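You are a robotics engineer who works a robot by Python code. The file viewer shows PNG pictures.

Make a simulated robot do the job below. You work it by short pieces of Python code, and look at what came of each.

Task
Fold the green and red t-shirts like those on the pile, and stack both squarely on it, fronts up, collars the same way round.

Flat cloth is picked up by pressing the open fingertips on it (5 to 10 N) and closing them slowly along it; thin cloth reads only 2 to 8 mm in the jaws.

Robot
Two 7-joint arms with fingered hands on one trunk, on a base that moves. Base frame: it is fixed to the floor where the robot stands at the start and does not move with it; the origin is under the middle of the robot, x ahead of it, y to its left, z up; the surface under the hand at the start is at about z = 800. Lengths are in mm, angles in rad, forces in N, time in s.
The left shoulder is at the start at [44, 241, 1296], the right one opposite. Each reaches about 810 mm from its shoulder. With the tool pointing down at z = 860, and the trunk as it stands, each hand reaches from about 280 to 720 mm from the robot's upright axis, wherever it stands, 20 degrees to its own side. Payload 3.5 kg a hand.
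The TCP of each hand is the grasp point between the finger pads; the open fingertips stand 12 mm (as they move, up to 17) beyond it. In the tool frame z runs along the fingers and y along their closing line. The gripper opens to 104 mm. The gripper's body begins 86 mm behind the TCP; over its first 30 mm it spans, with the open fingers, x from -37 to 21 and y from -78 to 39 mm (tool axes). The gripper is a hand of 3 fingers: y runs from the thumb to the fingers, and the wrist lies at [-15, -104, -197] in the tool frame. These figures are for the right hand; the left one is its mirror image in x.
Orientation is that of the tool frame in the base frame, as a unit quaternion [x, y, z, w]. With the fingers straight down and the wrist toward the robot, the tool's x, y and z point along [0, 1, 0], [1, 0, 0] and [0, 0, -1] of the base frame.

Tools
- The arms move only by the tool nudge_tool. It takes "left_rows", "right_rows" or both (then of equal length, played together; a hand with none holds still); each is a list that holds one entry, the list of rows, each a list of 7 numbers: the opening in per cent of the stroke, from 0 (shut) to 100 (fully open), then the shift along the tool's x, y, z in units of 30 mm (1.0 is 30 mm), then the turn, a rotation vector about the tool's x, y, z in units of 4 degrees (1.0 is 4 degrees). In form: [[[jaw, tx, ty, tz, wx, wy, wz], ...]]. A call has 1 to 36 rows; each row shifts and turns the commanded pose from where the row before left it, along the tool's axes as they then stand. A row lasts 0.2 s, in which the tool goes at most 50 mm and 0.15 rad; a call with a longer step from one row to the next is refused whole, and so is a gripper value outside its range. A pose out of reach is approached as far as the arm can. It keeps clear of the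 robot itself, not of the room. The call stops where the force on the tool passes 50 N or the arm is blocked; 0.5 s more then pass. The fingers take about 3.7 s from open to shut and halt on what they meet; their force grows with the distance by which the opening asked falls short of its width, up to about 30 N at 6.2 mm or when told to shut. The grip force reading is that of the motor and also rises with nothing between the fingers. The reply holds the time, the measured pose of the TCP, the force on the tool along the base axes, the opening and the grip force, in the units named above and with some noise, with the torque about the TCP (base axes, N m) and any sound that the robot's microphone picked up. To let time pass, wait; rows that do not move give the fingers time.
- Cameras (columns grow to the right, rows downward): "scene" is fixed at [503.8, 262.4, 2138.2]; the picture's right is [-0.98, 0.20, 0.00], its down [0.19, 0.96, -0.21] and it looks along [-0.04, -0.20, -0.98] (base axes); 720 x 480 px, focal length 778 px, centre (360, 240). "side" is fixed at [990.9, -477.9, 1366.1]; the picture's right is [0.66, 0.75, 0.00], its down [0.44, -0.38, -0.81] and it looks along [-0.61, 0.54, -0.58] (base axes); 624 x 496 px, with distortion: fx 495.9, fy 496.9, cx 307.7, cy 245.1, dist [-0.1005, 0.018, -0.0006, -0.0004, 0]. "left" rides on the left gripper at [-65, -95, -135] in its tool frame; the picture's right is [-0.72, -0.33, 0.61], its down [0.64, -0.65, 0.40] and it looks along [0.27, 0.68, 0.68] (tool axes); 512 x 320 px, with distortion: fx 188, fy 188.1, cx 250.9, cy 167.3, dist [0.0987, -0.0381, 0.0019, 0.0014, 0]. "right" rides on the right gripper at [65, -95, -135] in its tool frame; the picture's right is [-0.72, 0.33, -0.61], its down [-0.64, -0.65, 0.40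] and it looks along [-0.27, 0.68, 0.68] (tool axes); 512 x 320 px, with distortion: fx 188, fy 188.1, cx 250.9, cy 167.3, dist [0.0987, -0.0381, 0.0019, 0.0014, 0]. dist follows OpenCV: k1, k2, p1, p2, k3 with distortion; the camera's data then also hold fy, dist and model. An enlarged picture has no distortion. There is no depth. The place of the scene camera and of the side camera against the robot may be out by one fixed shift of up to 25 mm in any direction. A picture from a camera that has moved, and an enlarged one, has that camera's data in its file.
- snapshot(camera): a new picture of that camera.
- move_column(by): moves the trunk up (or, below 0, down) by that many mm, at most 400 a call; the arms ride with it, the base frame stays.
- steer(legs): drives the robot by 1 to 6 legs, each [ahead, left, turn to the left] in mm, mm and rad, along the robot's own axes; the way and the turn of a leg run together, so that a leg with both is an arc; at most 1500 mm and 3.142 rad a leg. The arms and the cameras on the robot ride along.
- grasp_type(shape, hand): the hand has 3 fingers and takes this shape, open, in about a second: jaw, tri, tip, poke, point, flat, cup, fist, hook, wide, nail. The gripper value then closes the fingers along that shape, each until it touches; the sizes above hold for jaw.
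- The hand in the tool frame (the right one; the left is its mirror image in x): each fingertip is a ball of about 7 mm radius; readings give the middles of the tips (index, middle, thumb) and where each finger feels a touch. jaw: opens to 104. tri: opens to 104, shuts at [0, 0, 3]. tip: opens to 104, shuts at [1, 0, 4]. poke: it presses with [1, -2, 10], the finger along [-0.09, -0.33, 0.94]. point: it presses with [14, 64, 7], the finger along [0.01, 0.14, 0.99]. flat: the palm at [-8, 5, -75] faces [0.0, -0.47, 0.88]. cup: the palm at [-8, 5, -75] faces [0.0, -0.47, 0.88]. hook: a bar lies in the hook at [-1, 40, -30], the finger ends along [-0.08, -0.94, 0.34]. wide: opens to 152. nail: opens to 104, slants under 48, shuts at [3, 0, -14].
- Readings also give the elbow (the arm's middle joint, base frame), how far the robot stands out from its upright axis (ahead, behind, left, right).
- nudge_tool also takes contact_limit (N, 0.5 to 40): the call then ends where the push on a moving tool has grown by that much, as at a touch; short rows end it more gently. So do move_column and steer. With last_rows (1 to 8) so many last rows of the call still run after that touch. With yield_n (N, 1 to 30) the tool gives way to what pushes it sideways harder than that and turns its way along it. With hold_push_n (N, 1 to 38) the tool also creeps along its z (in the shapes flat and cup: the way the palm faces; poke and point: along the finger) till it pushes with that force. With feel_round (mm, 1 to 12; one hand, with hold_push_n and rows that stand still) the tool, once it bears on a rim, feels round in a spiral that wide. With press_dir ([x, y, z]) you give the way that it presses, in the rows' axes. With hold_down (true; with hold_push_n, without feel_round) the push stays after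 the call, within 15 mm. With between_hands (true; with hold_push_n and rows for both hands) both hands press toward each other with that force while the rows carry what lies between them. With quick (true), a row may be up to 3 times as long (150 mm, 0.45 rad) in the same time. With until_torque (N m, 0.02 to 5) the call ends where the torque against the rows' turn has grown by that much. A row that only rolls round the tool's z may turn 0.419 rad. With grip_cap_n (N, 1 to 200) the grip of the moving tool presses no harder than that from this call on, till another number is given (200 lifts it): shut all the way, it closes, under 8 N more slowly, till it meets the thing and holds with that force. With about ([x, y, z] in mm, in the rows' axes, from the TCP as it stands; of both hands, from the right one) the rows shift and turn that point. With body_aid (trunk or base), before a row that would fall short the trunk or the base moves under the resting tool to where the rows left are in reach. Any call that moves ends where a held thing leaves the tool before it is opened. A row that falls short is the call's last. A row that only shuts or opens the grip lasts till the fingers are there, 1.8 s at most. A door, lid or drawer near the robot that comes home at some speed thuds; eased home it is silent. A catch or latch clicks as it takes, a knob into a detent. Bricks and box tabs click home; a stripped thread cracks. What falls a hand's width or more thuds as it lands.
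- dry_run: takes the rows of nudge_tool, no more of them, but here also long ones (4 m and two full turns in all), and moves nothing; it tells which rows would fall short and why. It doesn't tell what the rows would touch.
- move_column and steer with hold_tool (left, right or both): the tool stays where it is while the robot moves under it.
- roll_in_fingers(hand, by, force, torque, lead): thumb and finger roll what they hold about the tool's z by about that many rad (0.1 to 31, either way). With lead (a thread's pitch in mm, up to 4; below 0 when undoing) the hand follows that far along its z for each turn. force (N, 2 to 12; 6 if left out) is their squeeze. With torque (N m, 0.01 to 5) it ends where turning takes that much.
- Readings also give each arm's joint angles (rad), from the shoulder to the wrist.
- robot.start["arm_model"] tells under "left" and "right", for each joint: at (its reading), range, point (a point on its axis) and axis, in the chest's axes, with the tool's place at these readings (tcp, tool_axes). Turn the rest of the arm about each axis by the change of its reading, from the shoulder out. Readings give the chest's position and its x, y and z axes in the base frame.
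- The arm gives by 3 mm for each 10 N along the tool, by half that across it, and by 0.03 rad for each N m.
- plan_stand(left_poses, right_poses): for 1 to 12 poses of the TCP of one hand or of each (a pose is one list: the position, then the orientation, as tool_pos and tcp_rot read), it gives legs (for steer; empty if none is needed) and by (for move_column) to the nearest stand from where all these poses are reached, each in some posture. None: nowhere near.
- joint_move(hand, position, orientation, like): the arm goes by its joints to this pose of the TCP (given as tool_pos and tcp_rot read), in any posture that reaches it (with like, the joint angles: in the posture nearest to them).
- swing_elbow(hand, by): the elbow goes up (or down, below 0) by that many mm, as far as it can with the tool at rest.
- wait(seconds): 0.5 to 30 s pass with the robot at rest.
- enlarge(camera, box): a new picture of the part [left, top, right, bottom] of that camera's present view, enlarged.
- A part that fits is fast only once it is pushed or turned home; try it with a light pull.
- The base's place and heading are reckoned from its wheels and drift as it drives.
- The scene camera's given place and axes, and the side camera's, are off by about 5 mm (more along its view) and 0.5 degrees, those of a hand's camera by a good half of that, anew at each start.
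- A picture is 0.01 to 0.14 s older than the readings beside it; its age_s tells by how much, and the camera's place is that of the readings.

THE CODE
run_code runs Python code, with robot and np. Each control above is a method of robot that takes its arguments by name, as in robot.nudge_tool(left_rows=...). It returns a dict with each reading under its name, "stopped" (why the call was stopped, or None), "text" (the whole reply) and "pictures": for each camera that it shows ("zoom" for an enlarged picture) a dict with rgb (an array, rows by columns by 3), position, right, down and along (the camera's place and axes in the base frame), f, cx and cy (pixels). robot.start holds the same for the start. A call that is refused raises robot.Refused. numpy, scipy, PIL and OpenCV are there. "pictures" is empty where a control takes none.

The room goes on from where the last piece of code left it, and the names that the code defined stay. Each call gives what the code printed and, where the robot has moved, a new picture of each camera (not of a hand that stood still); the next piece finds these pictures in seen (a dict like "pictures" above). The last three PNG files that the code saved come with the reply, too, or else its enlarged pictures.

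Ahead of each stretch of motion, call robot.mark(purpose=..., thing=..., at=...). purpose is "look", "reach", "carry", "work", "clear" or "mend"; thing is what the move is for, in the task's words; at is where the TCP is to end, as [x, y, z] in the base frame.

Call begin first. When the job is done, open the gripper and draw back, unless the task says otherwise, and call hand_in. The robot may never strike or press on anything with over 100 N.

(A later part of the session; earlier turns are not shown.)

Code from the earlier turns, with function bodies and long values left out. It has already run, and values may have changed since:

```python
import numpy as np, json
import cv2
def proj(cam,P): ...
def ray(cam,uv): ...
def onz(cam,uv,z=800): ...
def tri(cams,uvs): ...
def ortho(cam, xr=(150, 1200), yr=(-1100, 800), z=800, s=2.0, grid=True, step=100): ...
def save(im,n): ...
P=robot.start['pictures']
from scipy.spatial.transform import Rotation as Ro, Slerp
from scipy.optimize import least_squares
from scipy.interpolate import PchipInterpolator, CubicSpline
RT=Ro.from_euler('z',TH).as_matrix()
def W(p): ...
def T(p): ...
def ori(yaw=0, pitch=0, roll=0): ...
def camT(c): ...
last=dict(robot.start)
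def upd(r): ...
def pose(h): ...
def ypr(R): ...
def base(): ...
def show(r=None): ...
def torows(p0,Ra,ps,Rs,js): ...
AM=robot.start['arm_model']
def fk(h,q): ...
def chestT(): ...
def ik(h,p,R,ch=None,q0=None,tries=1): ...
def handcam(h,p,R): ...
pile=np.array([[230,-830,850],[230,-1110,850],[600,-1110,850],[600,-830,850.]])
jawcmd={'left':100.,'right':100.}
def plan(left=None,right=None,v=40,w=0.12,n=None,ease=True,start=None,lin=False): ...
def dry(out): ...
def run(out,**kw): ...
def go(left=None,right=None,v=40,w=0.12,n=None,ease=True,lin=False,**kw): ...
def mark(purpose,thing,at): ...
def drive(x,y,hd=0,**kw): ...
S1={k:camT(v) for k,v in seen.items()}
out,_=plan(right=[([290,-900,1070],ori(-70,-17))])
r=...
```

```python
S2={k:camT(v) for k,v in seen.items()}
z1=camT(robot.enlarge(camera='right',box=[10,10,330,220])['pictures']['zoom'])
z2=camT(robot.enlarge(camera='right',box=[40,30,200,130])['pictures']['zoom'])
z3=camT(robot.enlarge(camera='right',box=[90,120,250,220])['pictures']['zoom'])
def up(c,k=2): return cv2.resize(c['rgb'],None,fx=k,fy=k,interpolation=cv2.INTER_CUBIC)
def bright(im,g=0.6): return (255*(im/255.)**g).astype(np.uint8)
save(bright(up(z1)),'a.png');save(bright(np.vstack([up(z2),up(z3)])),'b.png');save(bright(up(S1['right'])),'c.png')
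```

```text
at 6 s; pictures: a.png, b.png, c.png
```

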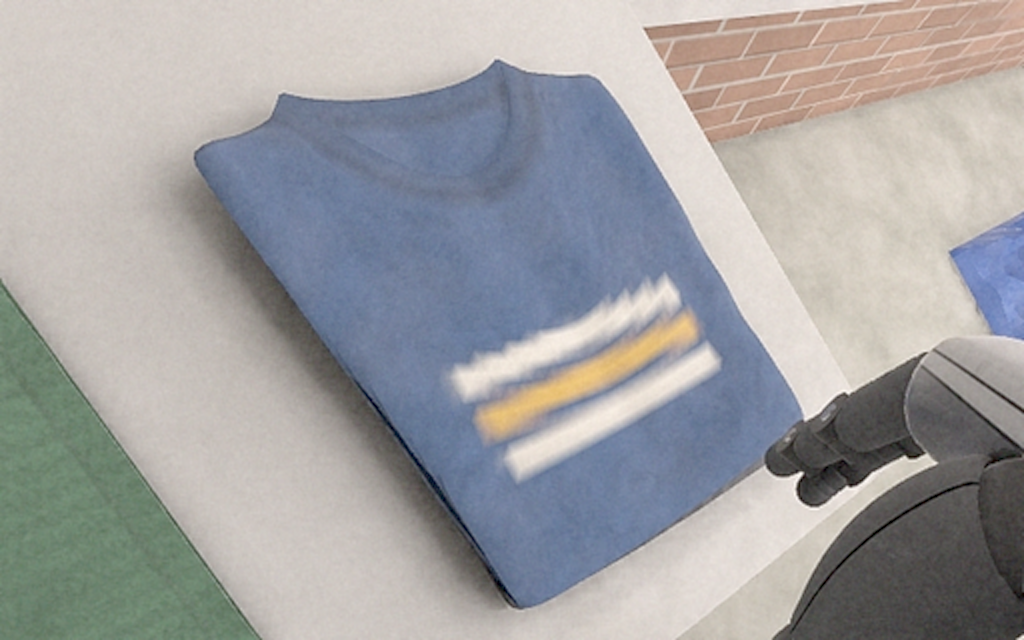

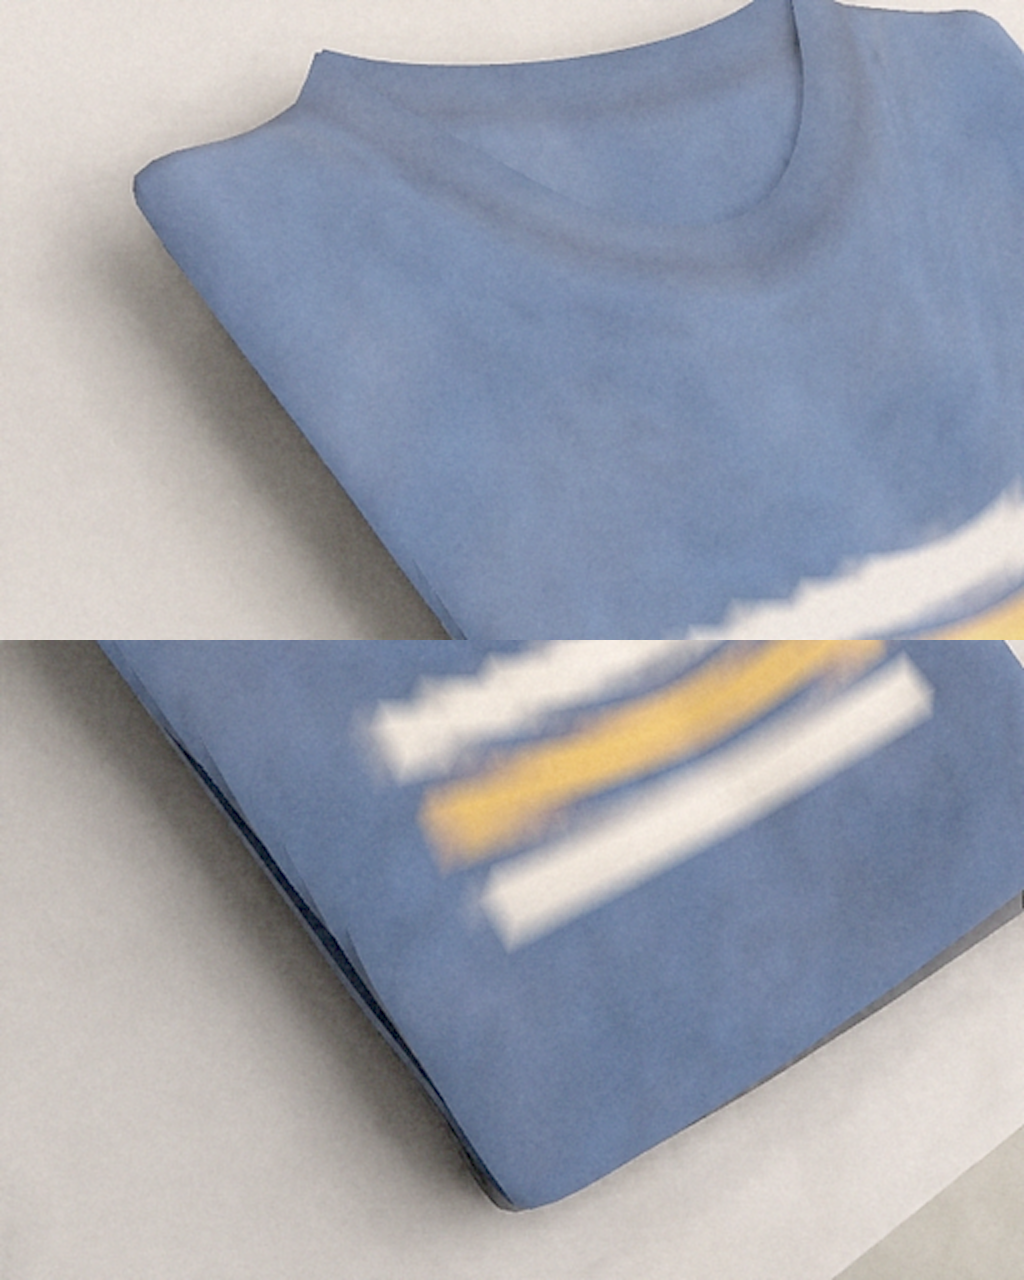

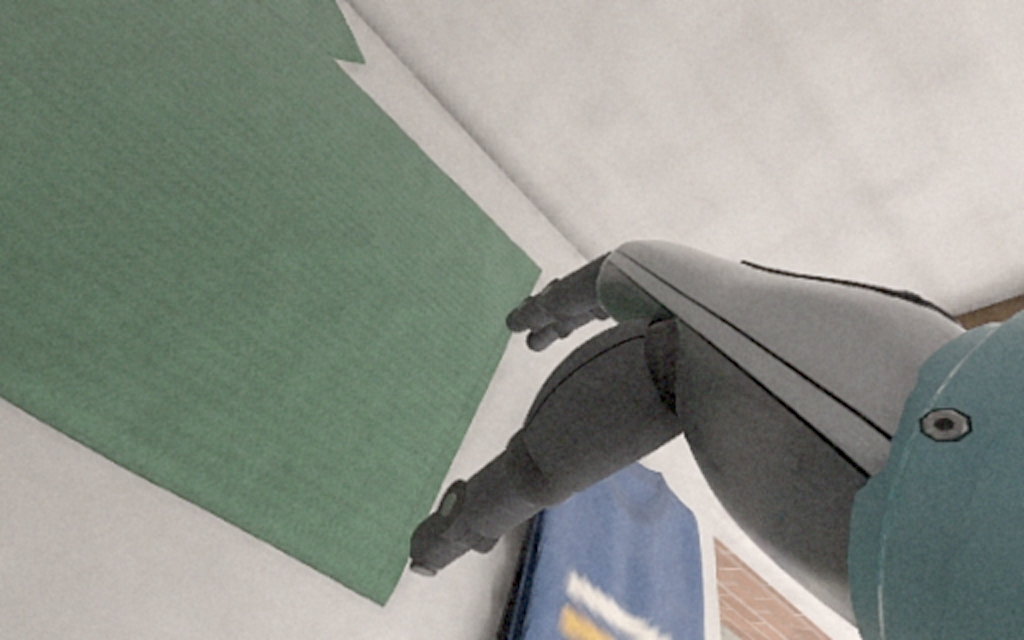

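```python
S0={k:camT(v) for k,v in P.items()}
h2=lambda u,v:(np.array([u,v])+0.5)/2-0.5
print('print top-left',tri([z1,S1['right']],[h2(447,371),h2(571,571)]))
print('yellow tl',tri([z1,S1['right']],[h2(474,410),h2(565,605)]))
print('collar right tip',tri([z1,S1['right']],[h2(498,60),h2(661,473)]))
print('right shoulder',tri([z1,S1['right']],[h2(595,77),h2(694,516)]))
zz=camT(P['right']);
print('print tl w/ start',tri([z1,S1['right'],S0['right']],[h2(447,371),h2(571,571),(369,270)]))
for z in (800,830,850):
    print(z)
    for n,uv in dict(FL=(195,157),colL=(282,94),colR=(498,60),FR=(597,77),NR=(806,430),NL=(518,608),ptl=(447,371),pbl=(517,481),ptr=(665,274),pbr=(721,365),neck=(465,178)).items(): print('  ',n,onz(z1,h2(*uv),z))
print('table right edge',onz(z1,h2(644,28)),onz(z1,h2(845,388)),'front',onz(z1,h2(680,637)),onz(z1,h2(830,515)))
print('green hem near',onz(S2['right'],np.array([85.,226])),onz(S1['right'],h2(384,605)),'far',onz(S1['right'],h2(541,270)),onz(S1['left'],np.array([359.,15])))
print('hem tri',tri([S2['right'],S1['right'],S0['right']],[(85,226),h2(384,605),(332,294)]))
save(bright(ortho(z1,(150,750),(-1300,-700),z=840,s=0.8,step=50)),'a.png')
save(bright(ortho(S1['right'],(150,1050),(-1300,0),z=800,s=1.5)),'b.png')
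save(bright(ortho(S1['left'],(150,1050),(-1300,0),z=800,s=1.5)),'c.png')
```

```text
print top-left (array([ 455.61, -913.95,  834.34]), [np.float64(0.00528142523069855), np.float64(0.005281425230825214)])
yellow tl (array([ 427.15, -915.25,  832.95]), [np.float64(0.10117785782317562), np.float64(0.10117785782322317)])
collar right tip (array([  664.95, -1072.6 ,   816.21]), [np.float64(0.903582377788167), np.float64(0.9035823777882479)])
right shoulder (array([  634.08, -1136.7 ,   825.94]), [np.float64(0.907737860868016), np.float64(0.907737860867925)])
print tl w/ start (array([ 453.21, -912.48,  838.02]), [np.float64(1.3252377275097476), np.float64(1.9125769244803115), np.float64(2.3900355548797996)])
800
   FL [ 638.91 -865.17  800.  ]
   colL [ 670.82 -928.18  800.  ]
   colR [  676.88 -1082.07   800.  ]
   FR [  652.14 -1158.2    800.  ]
   NR [  298.47 -1161.64   800.  ]
   NL [ 304.19 -877.08  800.  ]
   ptl [ 466.37 -921.26  800.  ]
   pbl [ 378.92 -920.86  800.  ]
   ptr [  475.82 -1115.13   800.  ]
   pbr [  386.29 -1117.13   800.  ]
   neck [  591.78 -1006.16   800.  ]
830
   FL [ 617.4  -862.72  830.  ]
   colL [ 647.07 -921.31  830.  ]
   colR [  652.71 -1064.4    830.  ]
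   FR [  629.71 -1135.19   830.  ]
   NR [  300.85 -1138.39   830.  ]
   NL [ 306.16 -873.79  830.  ]
   ptl [ 456.96 -914.87  830.  ]
   pbl [ 375.65 -914.51  830.  ]
   ptr [  465.75 -1095.15   830.  ]
   pbr [  382.51 -1097.     830.  ]
   neck [ 573.58 -993.82  830.  ]
850
   FL [ 603.06 -861.09  850.  ]
   colL [ 631.24 -916.73  850.  ]
   colR [  636.59 -1052.63   850.  ]
   FR [  614.75 -1119.86   850.  ]
   NR [  302.43 -1122.89   850.  ]
   NL [ 307.48 -871.6   850.  ]
   ptl [ 450.7  -910.62  850.  ]
   pbl [ 373.47 -910.27  850.  ]
   ptr [  459.04 -1081.83   850.  ]
   pbr [  379.98 -1083.59   850.  ]
   neck [ 561.44 -985.6   850.  ]
table right edge [  691.07 -1233.52   800.  ] [  312.05 -1229.14   800.  ] front [ 219.4  -959.32  800.  ] [  221.39 -1136.42   800.  ]
green hem near [ 358.21 -759.24  800.  ] [ 361.27 -759.49  800.  ] far [ 855.88 -753.93  800.  ] [ 853.7 -754.   800. ]
hem tri (array([ 358.87, -759.03,  806.04]), [np.float64(1.5762649558222246), np.float64(2.6238338976406275), np.float64(1.3131857656223442)])
at 6 s; pictures: a.png, b.png, c.png
```

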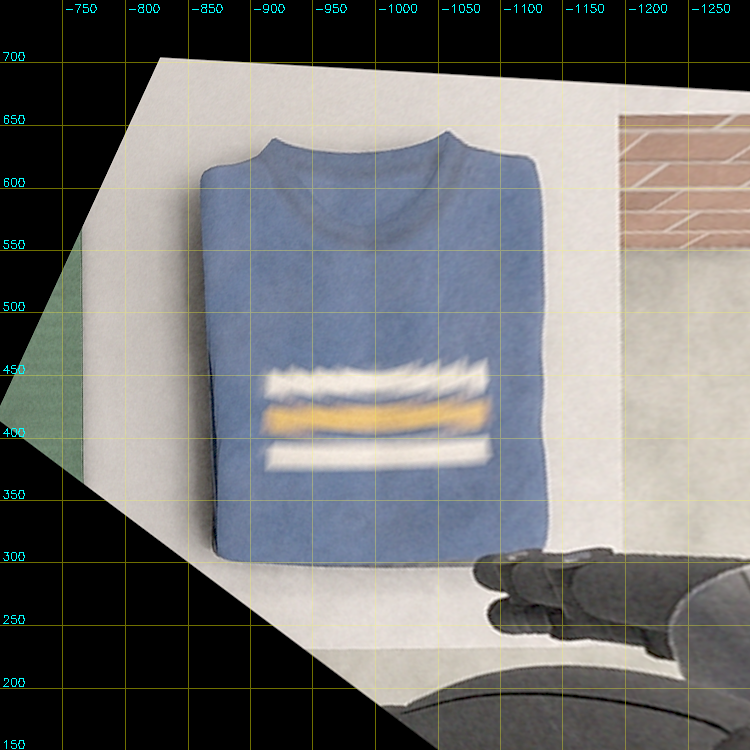

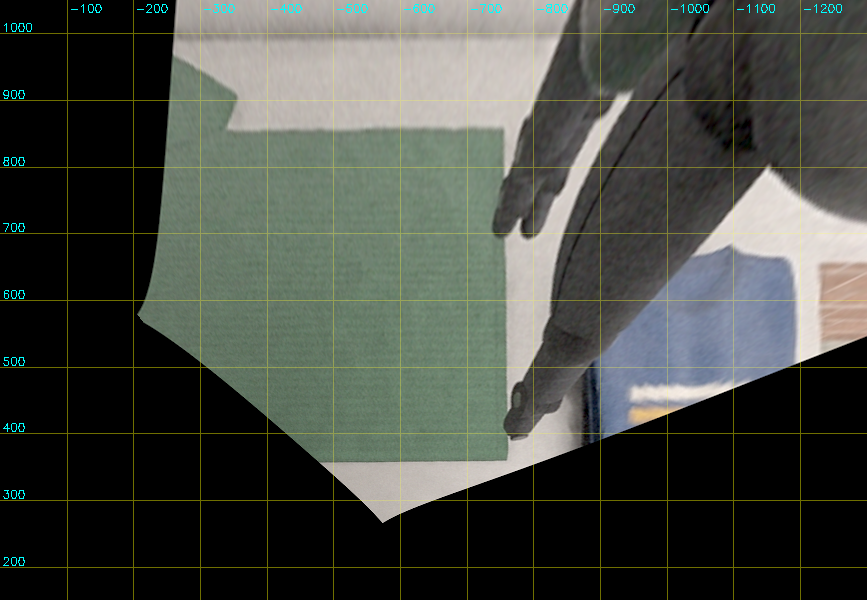

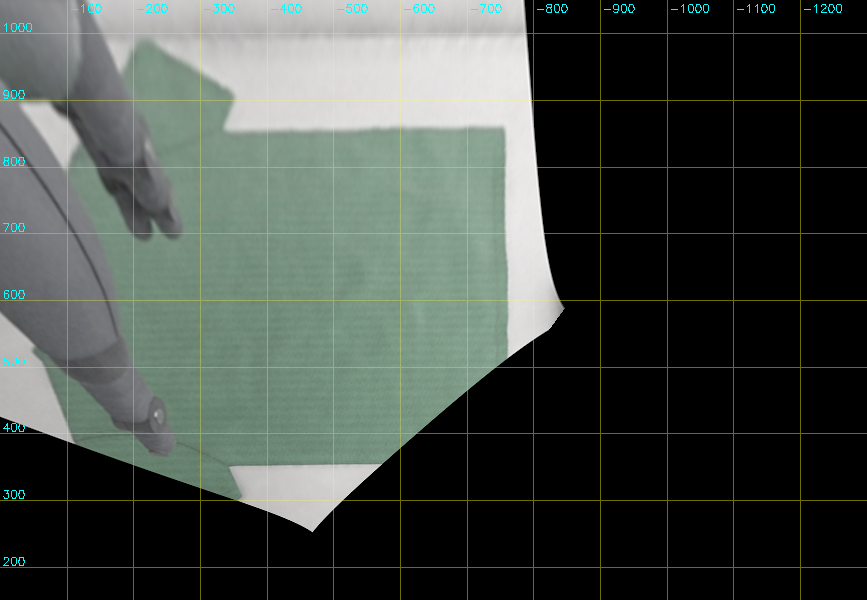

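```python
def dry1(h,p,R):
    p0,Ra=pose(h); r=robot.dry_run(**{h+'_rows':[torows(p0,Ra,[np.array(p,float)],[R],[100])]}); return r['text'].split('\n')[0]
for X in (680,720,740,760,800,850):
    print(X,dry1('left',[X,-225,812],ori(0.6)))
za=camT(robot.enlarge(camera='scene',box=[390,0,660,200])['pictures']['zoom'])
zb=camT(robot.enlarge(camera='side',box=[0,150,260,400])['pictures']['zoom'])
```

```text
680 left hand would fall short: row 1 (row 1: the arm is stretched; short by 24.0 mm and 0.0 rad; the last pose is in reach with the trunk moved by -100.0 mm; with body_aid the robot looks for a place from which the rows are in reach)
720 left hand would fall short: row 1 (row 1: the arm is stretched; short by 62.0 mm and 0.0 rad; the last pose is in reach with the trunk moved by -200.0 mm; with body_aid the robot looks for a place from which the rows are in reach)
740 left hand would fall short: row 1 (row 1: the arm is stretched; short by 81.0 mm and 0.0 rad; the last pose is in reach with the trunk moved by -200.0 mm; with body_aid the robot looks for a place from which the rows are in reach)
760 left hand would fall short: row 1 (row 1: the arm is stretched; short by 100.0 mm and 0.0 rad; the last pose is in reach with the trunk moved by -250.0 mm; with body_aid the robot looks for a place from which the rows are in reach)
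800 left hand would fall short: row 1 (row 1: the arm is stretched; short by 138.0 mm and 0.0 rad; the last pose is in reach with the trunk moved by -350.0 mm; with body_aid the robot looks for a place from which the rows are in reach)
850 left hand would fall short: row 1 (row 1: the arm is stretched; short by 186.0 mm and 0.0 rad; the last pose is in reach with the trunk moved by -350.0 mm; with body_aid the robot looks for a place from which the rows are in reach)
at 6 s; pictures: scene, side, 027_zoom.png, 028_zoom.png
```

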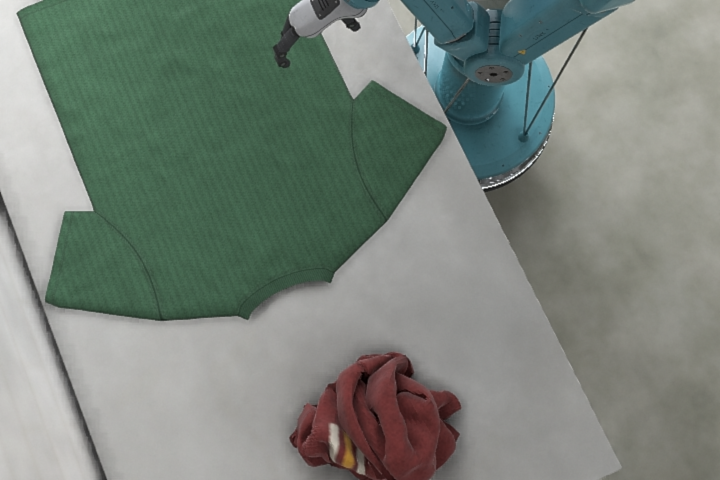

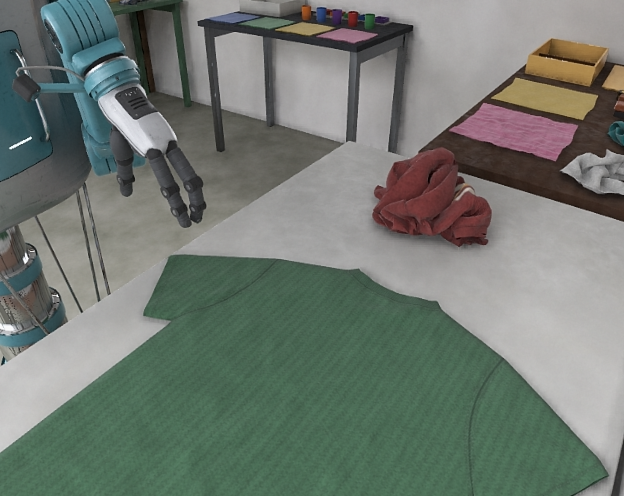

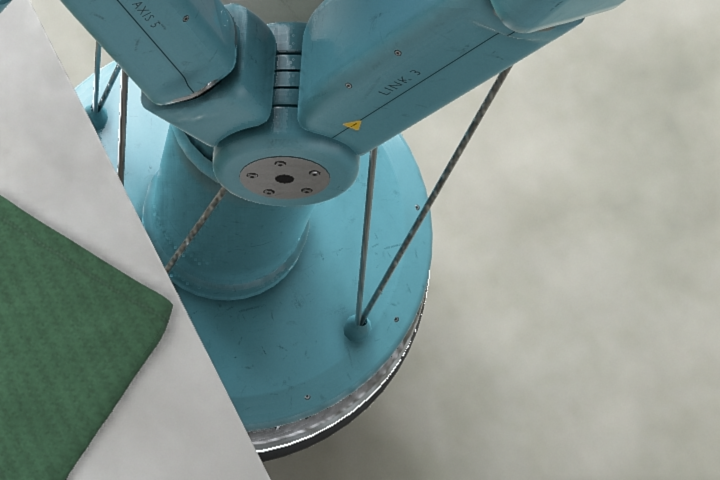

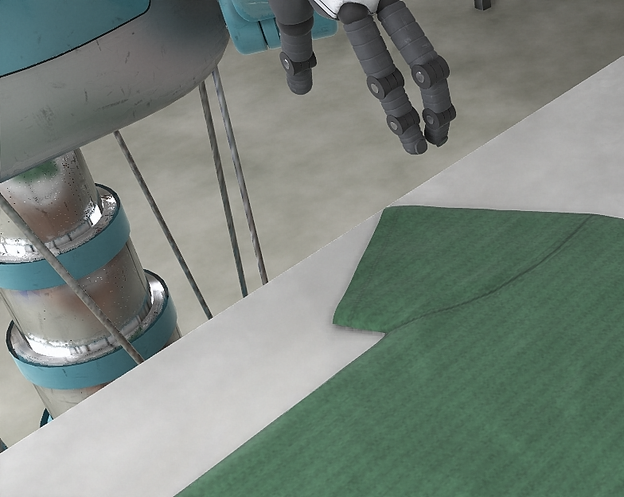

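```python
def crops(c,pts,r=14,k=8,cols=6):
    tiles=[]
    for n,(u,v) in pts.items():
        M=np.array([[k,0,-(u-r)*k],[0,k,-(v-r)*k]],float)
        t=cv2.warpAffine(bright(c['rgb'],0.7),M,(2*r*k,2*r*k),flags=cv2.INTER_CUBIC)
        cv2.drawMarker(t,(r*k,r*k),(255,0,255),cv2.MARKER_CROSS,14,1);cv2.putText(t,n,(3,14),0,0.5,(255,255,0),1);tiles.append(t)
    while len(tiles)%cols: tiles.append(np.zeros_like(tiles[0]))
    return np.vstack([np.hstack(tiles[i:i+cols]) for i in range(0,len(tiles),cols)])
obs={'right':dict(fcol=(115,45),ncol=(60,83),narm=(187,245),nsb=(187,277),nhem=(332,294),fst=(218,45),fsb=(247,86),farm=(239,91)),
'left':dict(fcol=(271,156),ncol=(309,188),fst=(254,84),fsb=(291,56)),
'scene':dict(fcol=(248,319),ncol=(331,282),narm=(353,99),nsb=(373,80),nst=(446,126),fst=(46,301),fsb=(65,211),farm=(93,211),fhem=(17,12),corner=(622,468)),
'side':dict(fcol=(437,302),ncol=(360,269),narm=(168,321),nsb=(144,315),nst=(171,255),fst=(608,475),corner=(347,142))}
save(np.vstack([crops(S0[c],obs[c],r=10,k=8,cols=6) for c in obs]),'a.png')
```

```text
at 6 s; pictures: a.png
```

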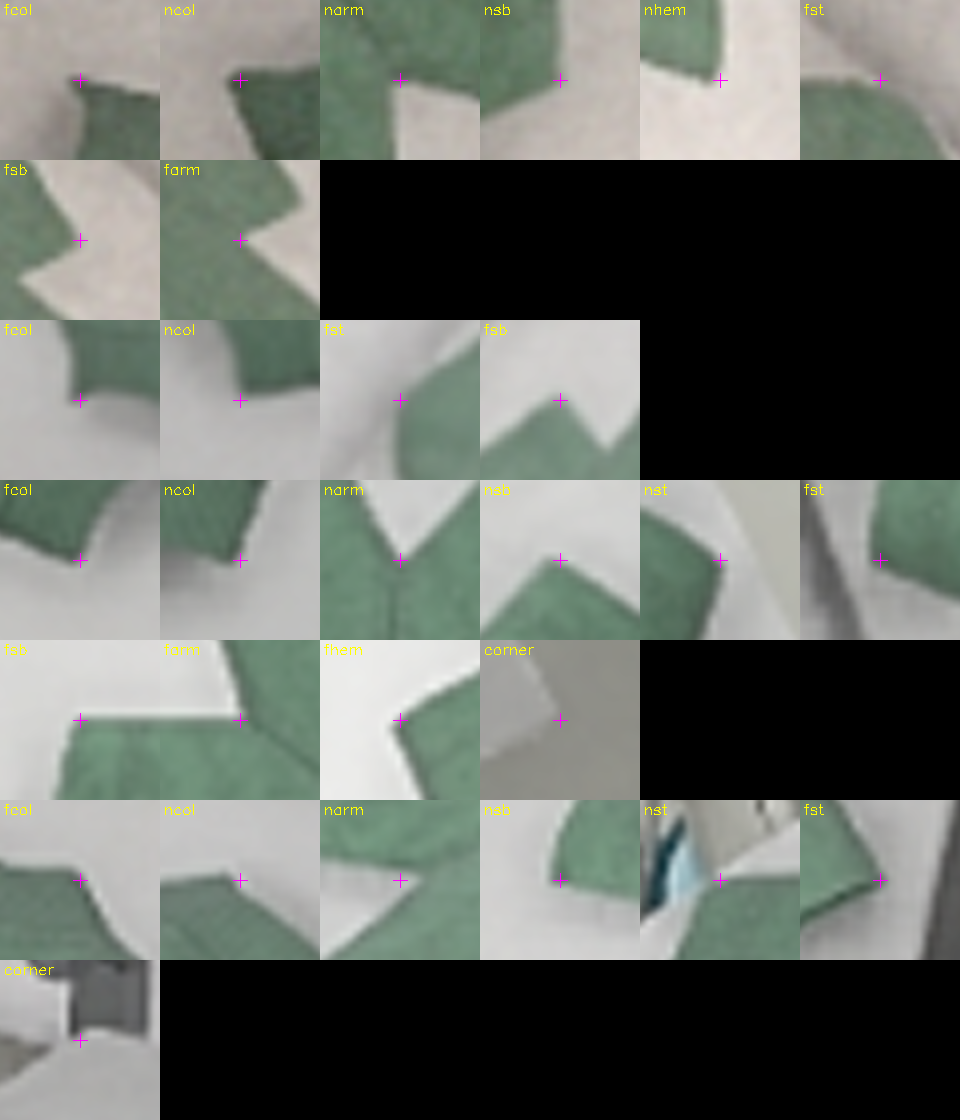

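```python
def tips(rd,h):
    p=T(rd[h+'_tool_pos']);R=RT.T@Ro.from_quat(rd[h+'_tcp_rot']).as_matrix();return p+np.array(rd[h+'_fingertips'])@R.T
obs={'right':dict(fcol=(113.4,44.7),ncol=(58.8,82),narm=(186.2,245),nsb=(186.8,277.3),nhem=(332,294.5),fst=(218,45),fsb=(247,86.3),farm=(239.5,91)),
'left':dict(fcol=(269.7,156),ncol=(309.2,187.5),fst=(253.8,84),fsb=(291,55.5)),
'scene':dict(fcol=(248,319.7),ncol=(330.7,282.6),narm=(353,99.3),nsb=(372.3,79.7),nst=(446.4,126.4),fst=(44.8,301.3),fsb=(64.3,210.7),farm=(93.2,210.6),fhem=(16,12.3),corner=(621.7,468)),
'side':dict(fcol=(437,300.6),ncol=(358.3,268.2),narm=(170.8,320.6),nsb=(142.8,315),nst=(170.7,254.7),fst=(608.4,475.3),corner=(347.7,140.7))}
rows=[]
for c in('scene','side'):
    d={}
    for h in('left','right'):
        for i,t in enumerate(tips(robot.start,h)): d[h[0]+str(i)]=tuple(proj(S0[c],t))
    print(c,{k:np.round(v,1).tolist() for k,v in d.items()})
    rows.append(crops(S0[c],d,r=22,k=5,cols=6))
save(np.vstack(rows),'a.png')
```

```text
scene {'l0': [364.0, 266.1], 'l1': [365.5, 277.2], 'l2': [444.8, 253.6], 'r0': [318.4, 82.4], 'r1': [315.7, 72.7], 'r2': [392.3, 64.1]}
side {'l0': [347.2, 134.9], 'l1': [354.5, 133.0], 'l2': [303.1, 113.2], 'r0': [193.2, 212.5], 'r1': [182.3, 218.6], 'r2': [148.8, 182.1]}
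at 6 s; pictures: a.png
```

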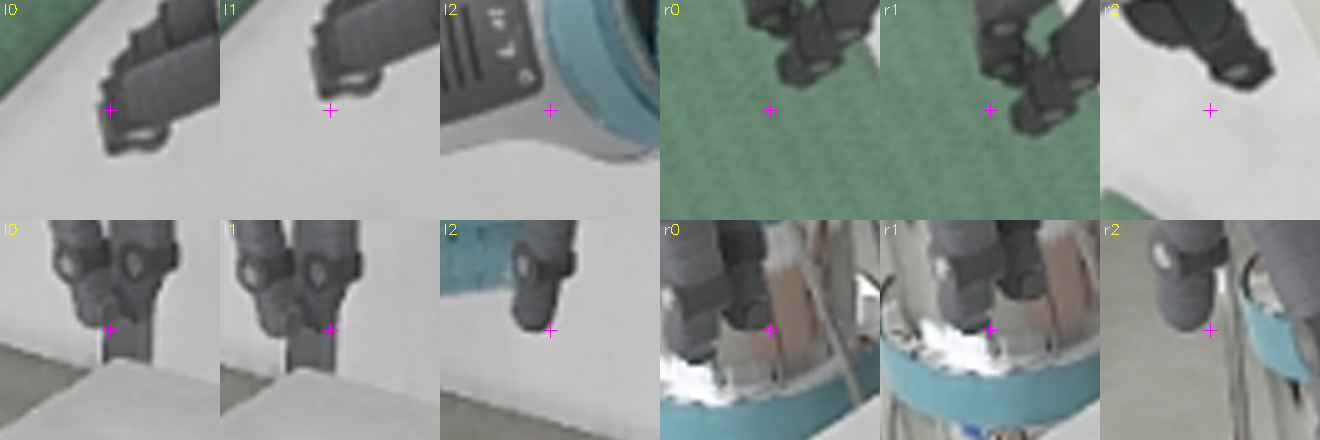

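```python
tipobs={'scene':dict(r0=(323.4,74),r1=(318,63.5),r2=(400,55.5),l1=(367,270)),'side':dict(l0=(343.6,131.3),l1=(351.7,130.4),l2=(299.9,110.4),r0=(188.2,208.7),r1=(177.5,215.6),r2=(144,178.1))}
TP={h[0]+str(i):t for h in('left','right') for i,t in enumerate(tips(robot.start,h))}
names=sorted({n for c in obs for n in obs[c]})
def adj(c,d,w):
    e=dict(c);R=Ro.from_rotvec(w).as_matrix();e['position']=c['position']+d
    for k in('right','down','along'):e[k]=R@c[k]
    return e
cn=['scene','side','left','right']
obs1={'right':dict(nhem=tuple(h2(384,605)),fhem=tuple(h2(541,270)),fsb=tuple(h2(364,63)),farm=tuple(h2(333,58))),'left':dict(fhem=(359,14.5),narm=(353,283))}
def unpack(x):
    sh=x[:3];cs={}
    for i,c in enumerate(cn): cs[c]=(x[3+6*i:6+6*i]+(sh if i<2 else 0),x[6+6*i:9+6*i]*1e-3)
    return sh,cs,x[27:30],x[30],x[31:].reshape(-1,3)
def f(x):
    sh,cs,dr,zt,pts=unpack(x);res=[sh/15,dr/np.array([8,8,10.]),[(zt-800)/5]]
    for i,c in enumerate(cn):
        res+= [x[3+6*i:6+6*i]/(4 if i<2 else 2),x[6+6*i:9+6*i]/(6 if i<2 else 3.5)]
        cam=adj(S0[c],*cs[c])
        for n,uv in obs[c].items(): res.append((proj(cam,pts[names.index(n)])-uv)/0.6)
        for n,uv in tipobs.get(c,{}).items(): res.append((proj(cam,TP[n])-uv)/(1.5 if c=='scene' else .8))
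        if c in obs1:
            cam=adj(S1[c],*cs[c]);Rz=Ro.from_euler('z',dr[2]*1e-3).as_matrix();b=np.array([0,-445,0])
            cam=adj(cam,Rz@(cam['position']-b)+b-cam['position']+np.r_[dr[:2],0],[0,0,dr[2]*1e-3])
            for n,uv in obs1[c].items(): res.append((proj(cam,pts[names.index(n)])-uv)/0.7)
    res.append([(pts[i,2]-zt-(0 if n=='corner' else 3))/(0.3 if n=='corner' else (4 if 'col' in n else 1.5)) for i,n in enumerate(names)])
    return np.concatenate([np.ravel(a) for a in res])
x0=np.r_[np.zeros(30),800,np.array([onz(S0['scene' if n in obs['scene'] else 'right'],np.array(obs['scene' if n in obs['scene'] else 'right'][n])) for n in names]).ravel()]
s=least_squares(f,x0);sh,CS,dr,zt,pts=unpack(s.x)
print('rms',np.sqrt(np.mean(s.fun**2)),'shift',sh,'drift',dr,'zt',zt)
for c in cn:print(c,CS[c][0],np.degrees(CS[c][1]))
for n,p in zip(names,pts):print(n,p)
def fix(name,c):
    c=camT(c)
    return adj(c,*CS[name]) if name in('scene','side') else c
def snap(name): return fix(name,robot.snapshot(camera=name)['pictures'][name])
def zoom(name,box): return fix(name,robot.enlarge(camera=name,box=[int(b) for b in box])['pictures']['zoom'])
c=fix('scene',P['scene'])
for uv in [(420,66),(470,165),(560,345),(0,192),(107,479)]: print(onz(c,np.array(uv,float),zt))
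save(ortho(c,(150,1050),(-850,480),z=802,s=1.3),'a.png')
```

```text
rms 0.6718360348563522 shift [ 1.04  4.98 -5.97] drift [-0.96 -4.11 -2.63] zt 798.7163591015416
scene [ 1.08  5.86 -5.81] [ 0.14 -0.33  0.51]
side [ 1.09  4.45 -6.55] [ 0.12 -0.19 -0.02]
left [ 1.65 -0.75 -0.56] [-0.02  0.05 -0.03]
right [-2.42  0.52  0.72] [ 0.12 -0.01 -0.07]
corner [205.16 420.16 798.68]
farm [ 853.47 -343.56  800.98]
fcol [676.74 -54.86 801.95]
fhem [ 855.37 -761.21  800.35]
fsb [ 900.49 -362.19  802.43]
fst [ 984.69 -224.64  802.17]
narm [ 350.37 -348.41  800.86]
ncol [523.01 -56.21 802.28]
nhem [ 356.05 -763.01  802.49]
nsb [ 304.94 -368.02  802.15]
nst [ 218.86 -231.45  802.98]
[ 212.62 -358.38  798.72]
[ 210.19 -150.45  798.72]
[207.51 199.51 798.72]
[ 994.31 -443.34  798.72]
[988.52  94.12 798.72]
at 6 s; pictures: a.png
```

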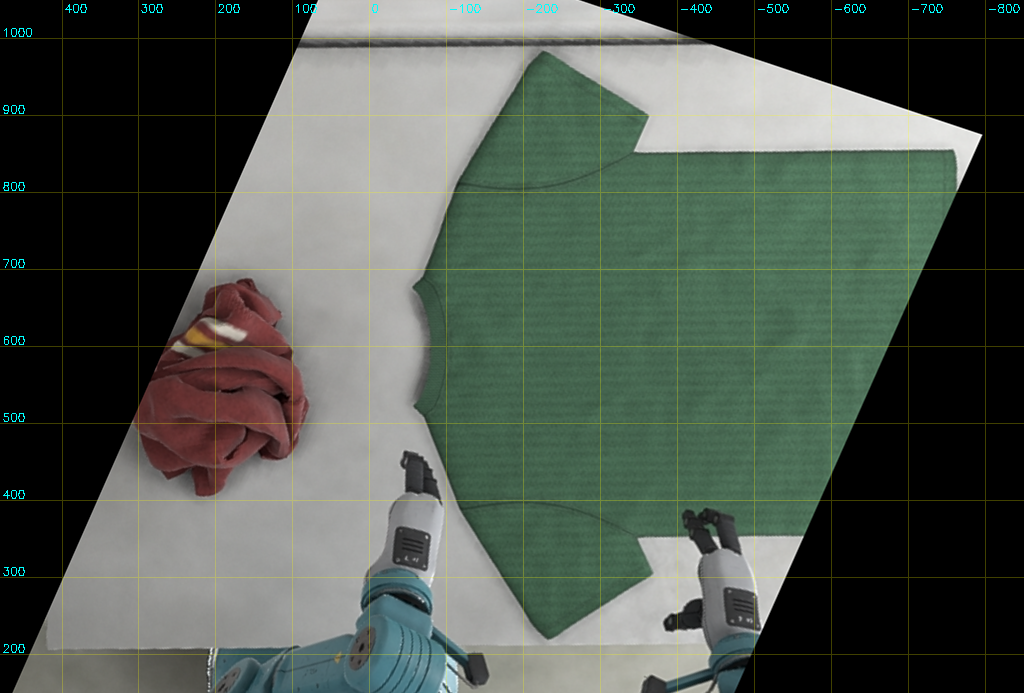

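```python
ZT=798.7
gl=np.array([259.,-232,0]);gr=np.array([385.,-741,0])
out,ps=plan(left=[([330,-275,970],ori(0),55),(gl+[0,0,865],ori(0),36)],right=[([350,-790,980],ori(-25,-6),55),(gr+[0,0,865],ori(0),36)],v=35)
r=dry(out);print(len(out['left']))
for p,o in [([259,-232,815],(0,0)),([200,-232,830],(0,0)),([600,-232,830],(0,-15)),([600,-232,830],(0,-30))]:
    print(p,o,dry1('left',p,ori(*o)))
if 'fall short' not in r['text']:
    mark('reach','green t-shirt: near sleeve and hem corner',gl+[0,0,815])
    r=run(out);show(r);print(last['left_fingertips'],last['right_fingertips'])
```

```text
DRY: left hand would fall short: row 8, 9 (row 8: joint 4 at its end (1 is at the shoulder); short by 12.0 mm and 0.0 rad; another posture of the arm reaches the last pose; with body_aid the robot looks for a place from which the rows are in reach)
right hand would fall short: row 12, 13 (row 12: joint 1, 2 at its end (1 is at the shoulder); short by 16.0 mm and 0.052 rad; another posture of the arm reaches the last pose; with body_aid the robot looks for a place from which the rows are in reach)
left fingertips at the last pose, as now bent (base frame): [[362.0, -161.0, 862.0], [359.0, -144.0, 861.0], [247.0, -181.0, 863.0]]
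right fingertips at the last pose, as now bent (base frame): [[595.0, -618.0, 861.0], [600.0, -634.0, 860.0], [482.0, -650.0, 862.0]]
13
[259, -232, 815] (0, 0) every row is in reach
[200, -232, 830] (0, 0) every row is in reach
[600, -232, 830] (0, -15) every row is in reach
[600, -232, 830] (0, -30) left hand would fall short: row 1 (row 1: the arm is stretched; short by 28.0 mm and 0.052 rad; the last pose is in reach with the trunk moved by -150.0 mm; with body_aid the robot looks for a place from which the rows are in reach)
at 6 s; pictures: scene, side
```

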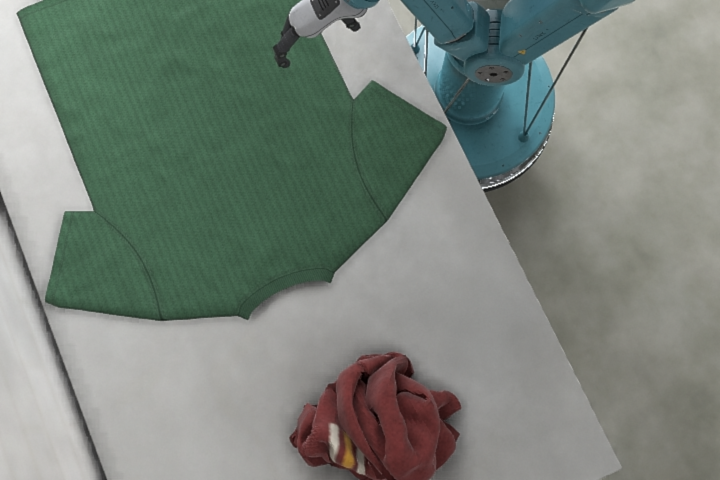

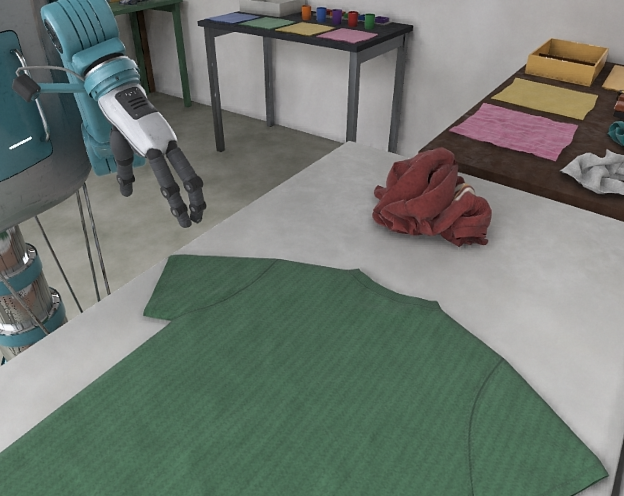

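```python
print(last['right_joint angles'])
def short(out):
    r=robot.dry_run(**{h+'_rows':[x[:36]] for h,x in out.items()}); return ' | '.join(l[:230] for l in r['text'].split('\n') if 'fingertips at' not in l and 'pictures' not in l)
for wl,wr in [(([350,-280,930],ori(0),55),([390,-790,1040],ori(-25,-6),55)),(([350,-270,920],ori(0),55),([410,-770,1020],ori(-15,0),55)),(([350,-270,920],ori(0),55),([400,-800,960],ori(-45,-6),55))]:
    out,ps=plan(left=[wl,(gl+[0,0,860],ori(0),36)],right=[wr,(gr+[0,0,860],ori(0),36)],v=35)
    print(len(out['left']),short(out))
```

```text
[-0.351, 1.122, 0.654, 2.33, 1.009, -2.007, 1.559]
15 right hand would fall short: row 14, 15 (row 14: joint 1, 2 at its end (1 is at the shoulder); short by 17.0 mm and 0.035 rad; another posture of the arm reaches the last pose; with body_aid the robot looks for a place from which 
16 right hand would fall short: row 15, 16 (row 15: joint 1, 2 at its end (1 is at the shoulder); short by 20.0 mm and 0.017 rad; another posture of the arm reaches the last pose; with body_aid the robot looks for a place from which 
14 right hand would fall short: row 11, 12, 13, 14 (row 11: joint 1, 2 at its end (1 is at the shoulder); short by 8.0 mm and 0.052 rad; another posture of the arm reaches the last pose; with body_aid the robot looks for a place from
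at 6 s; pictures: scene, side
```

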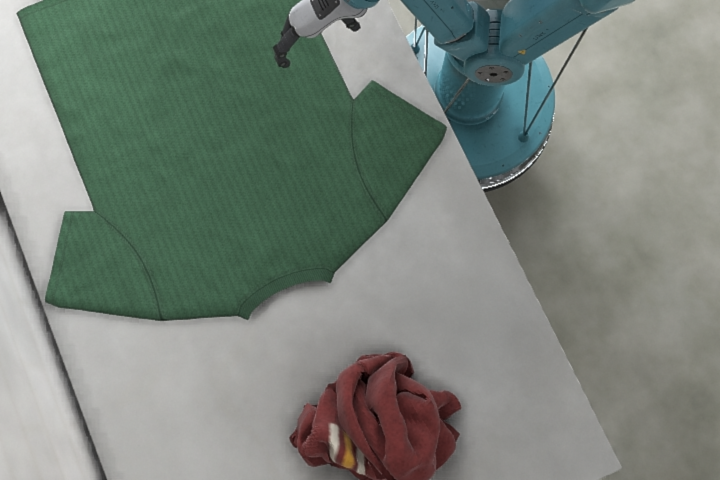

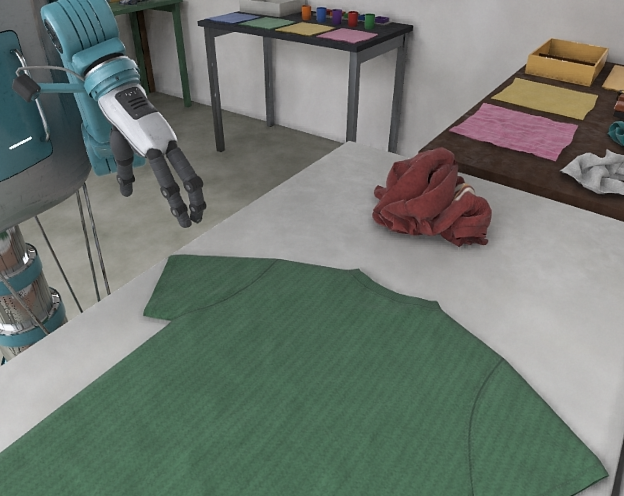

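```python
def postures(h,p,R,ch=None,n=25):
    rng=np.random.default_rng(1);lo,hi=np.array(AM[h]['range']).T;res=[]
    for k in range(n):
        q0=np.array(AM[h]['at'])+rng.normal(0,.6,7)
        e,q,pts=ik(h,p,R,ch,np.clip(q0,lo+.01,hi-.01))
        if e<1: res.append((np.min(np.minimum(q-lo,hi-q)),q,pts[3]))
    res.sort(key=lambda a:a[2][1]);return res
for m,q,e in postures('right',gr+[0,0,880],ori(0)): print(round(m,2),q,e.round())
```

```text
0.37 [ 0.45  1.2  -1.06  2.14  0.26 -0.96  1.24] [ 110. -954. 1177.]
0.37 [ 0.36  1.18 -0.96  2.14  0.27 -0.97  1.19] [ 103. -952. 1170.]
0.37 [ 0.33  1.17 -0.92  2.14  0.27 -0.97  1.17] [ 101. -951. 1167.]
0.37 [ 0.23  1.13 -0.79  2.14  0.28 -0.99  1.1 ] [  91. -947. 1155.]
0.37 [ 0.15  1.09 -0.69  2.14  0.29 -1.    1.04] [  82. -942. 1144.]
0.37 [ 0.12  1.07 -0.65  2.14  0.29 -1.01  1.01] [  79. -940. 1139.]
0.37 [ 0.03  1.   -0.52  2.14  0.3  -1.04  0.91] [  65. -930. 1122.]
0.37 [ 0.03  1.   -0.51  2.14  0.3  -1.04  0.91] [  65. -929. 1121.]
0.37 [-0.09  0.84 -0.31  2.14  0.31 -1.1   0.7 ] [  42. -901. 1087.]
0.37 [-0.09  0.83 -0.3   2.14  0.31 -1.1   0.69] [  41. -900. 1085.]
0.37 [-0.1   0.82 -0.29  2.14  0.31 -1.1   0.68] [  40. -898. 1084.]
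0.37 [-0.11  0.79 -0.26  2.14  0.31 -1.11  0.64] [  36. -891. 1077.]
0.37 [-0.11  0.79 -0.26  2.14  0.31 -1.11  0.64] [  35. -891. 1077.]
0.37 [-0.12  0.78 -0.25  2.14  0.31 -1.12  0.63] [  35. -890. 1076.]
0.37 [-0.12  0.77 -0.24  2.14  0.31 -1.12  0.62] [  33. -887. 1074.]
0.37 [-0.12  0.77 -0.24  2.14  0.31 -1.12  0.62] [  33. -887. 1073.]
0.37 [-0.13  0.72 -0.2   2.14  0.31 -1.14  0.57] [  29. -878. 1065.]
0.37 [-0.14  0.7  -0.19  2.14  0.31 -1.14  0.55] [  27. -874. 1062.]
0.37 [-0.14  0.69 -0.17  2.14  0.31 -1.15  0.53] [  26. -870. 1060.]
0.37 [-0.14  0.67 -0.16  2.14  0.31 -1.15  0.51] [  25. -867. 1057.]
0.37 [-0.15  0.65 -0.15  2.14  0.31 -1.16  0.49] [  23. -863. 1054.]
0.37 [-0.15  0.65 -0.14  2.14  0.31 -1.16  0.48] [  22. -861. 1053.]
0.37 [-0.16  0.53 -0.06  2.14  0.3  -1.2   0.35] [  15. -834. 1036.]
0.37 [-0.17  0.39  0.03  2.14  0.28 -1.24  0.2 ] [  10. -798. 1019.]
0.37 [-0.15  0.24  0.12  2.14  0.25 -1.28  0.04] [  10. -758. 1005.]
at 6 s; pictures: none, as the robot has not moved
```

```python
def jmove(h,p,R,like=None):
    kw={} if like is None else dict(like=[float(x) for x in like])
    return upd(robot.joint_move(hand=h,position=[float(x) for x in W(p)],orientation=[float(x) for x in Ro.from_matrix(RT@R).as_quat()],**kw))
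mark('reach','green t-shirt: near sleeve and hem corner',gr+[0,0,815])
r=jmove('right',gr+[0,0,930],ori(0),[-0.1,0.67,-0.16,2.3,0.31,-1.4,0.51]);show(r);print(last['right_joint angles'])
out,ps=plan(left=[([350,-275,925],ori(0),55),(gl+[0,0,850],ori(0),36)],right=[(gr+[0,0,885],ori(0),55),(gr+[0,0,850],ori(0),36)],v=30)
t=short(out);print(t)
if 'fall short' not in t:
    r=run(out);show(r);print(last['left_fingertips'],last['right_fingertips'],last['left_joint angles'],last['right_joint angles'])
```

```text
stopped: None
left [ 402.62 -360.91 1044.  ] ypr [ 0.32 -0.    0.  ] F [-0.1   0.02  0.3 ] w 103.7 gf 0.1 elbow [ 156.78 -251.4  1019.  ]
right [ 384.69 -741.12  929.9 ] ypr [-0.   -0.11 -0.23] F [0.62 0.47 0.  ] w 103.7 gf 0.1 elbow [  35.02 -871.88 1059.  ]
t 7.7 base [  -2.61 -445.38] 0.66 chest [  24.87 -442.35 1297.1 ] [0.972, 0.227, -0.066]
[-0.103, 0.686, -0.089, 2.269, 0.386, -1.328, 0.497]
every row is in reach
stopped: None
left [ 258.94 -231.84  850.5 ] ypr [-0.25 -0.    0.  ] F [ 0.39 -0.09  0.3 ] w 35.6 gf 0.1 elbow [ -71.28  -51.37 1060.  ]
right [ 385.59 -741.23  849.7 ] ypr [-0.09 -0.16  0.02] F [ 0.04  0.61 -0.6 ] w 34.2 gf 0.1 elbow [  18.26 -850.6  1046.  ]
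t 10.6 base [  -2.61 -445.38] 0.66 chest [  24.87 -442.35 1297.6 ] [0.972, 0.227, -0.066]
[[-5.9, 24.5, 3.9], [11.0, 24.8, 4.3], [0.5, -25.6, 2.8]] [[6.0, 22.3, 3.8], [-11.7, 24.4, 4.6], [0.3, -24.3, 3.1]] [-0.485, 0.562, -0.398, 2.368, -0.197, -1.122, 0.733] [-0.161, 0.606, -0.164, 2.051, 0.269, -1.075, 0.457]
at 11 s; pictures: scene, right, left, side
```

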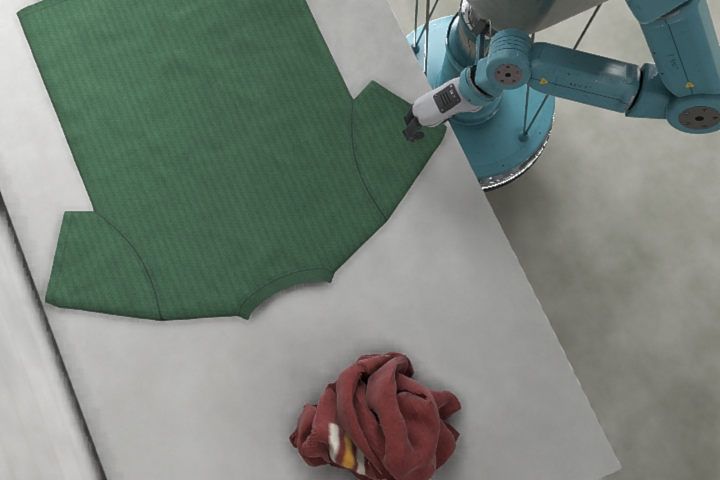

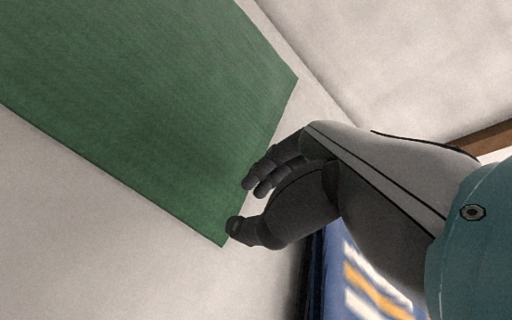

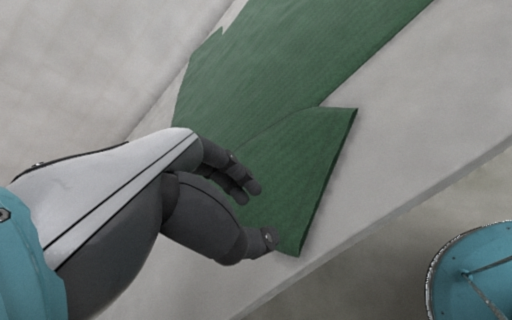

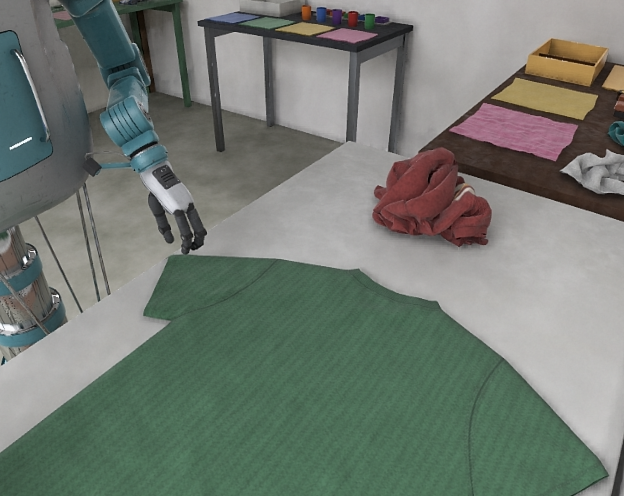

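```python
def cams(): return {k:fix(k,v) for k,v in seen.items() if k in('scene','side','left','right')}
def local(h,c=None,z=802,r=110,s=0.5,ctr=None):
    c=c or snap(h);p=pose(h)[0] if ctr is None else np.array(ctr,float)
    xr=(p[0]-r,p[0]+r);yr=(p[1]-r,p[1]+r);im=ortho(c,xr,yr,z=z,s=s,step=50)
    im=bright(im,0.7)
    for t in tips(last,h): cv2.circle(im,(int((yr[1]-t[1])/s),int((xr[1]-t[0])/s)),int(7/s),(255,0,255),1)
    return im
C=cams()
save(np.hstack([local('left',C['left']),local('right',C['right'])]),'a.png')
```

```text
at 11 s; pictures: a.png
```

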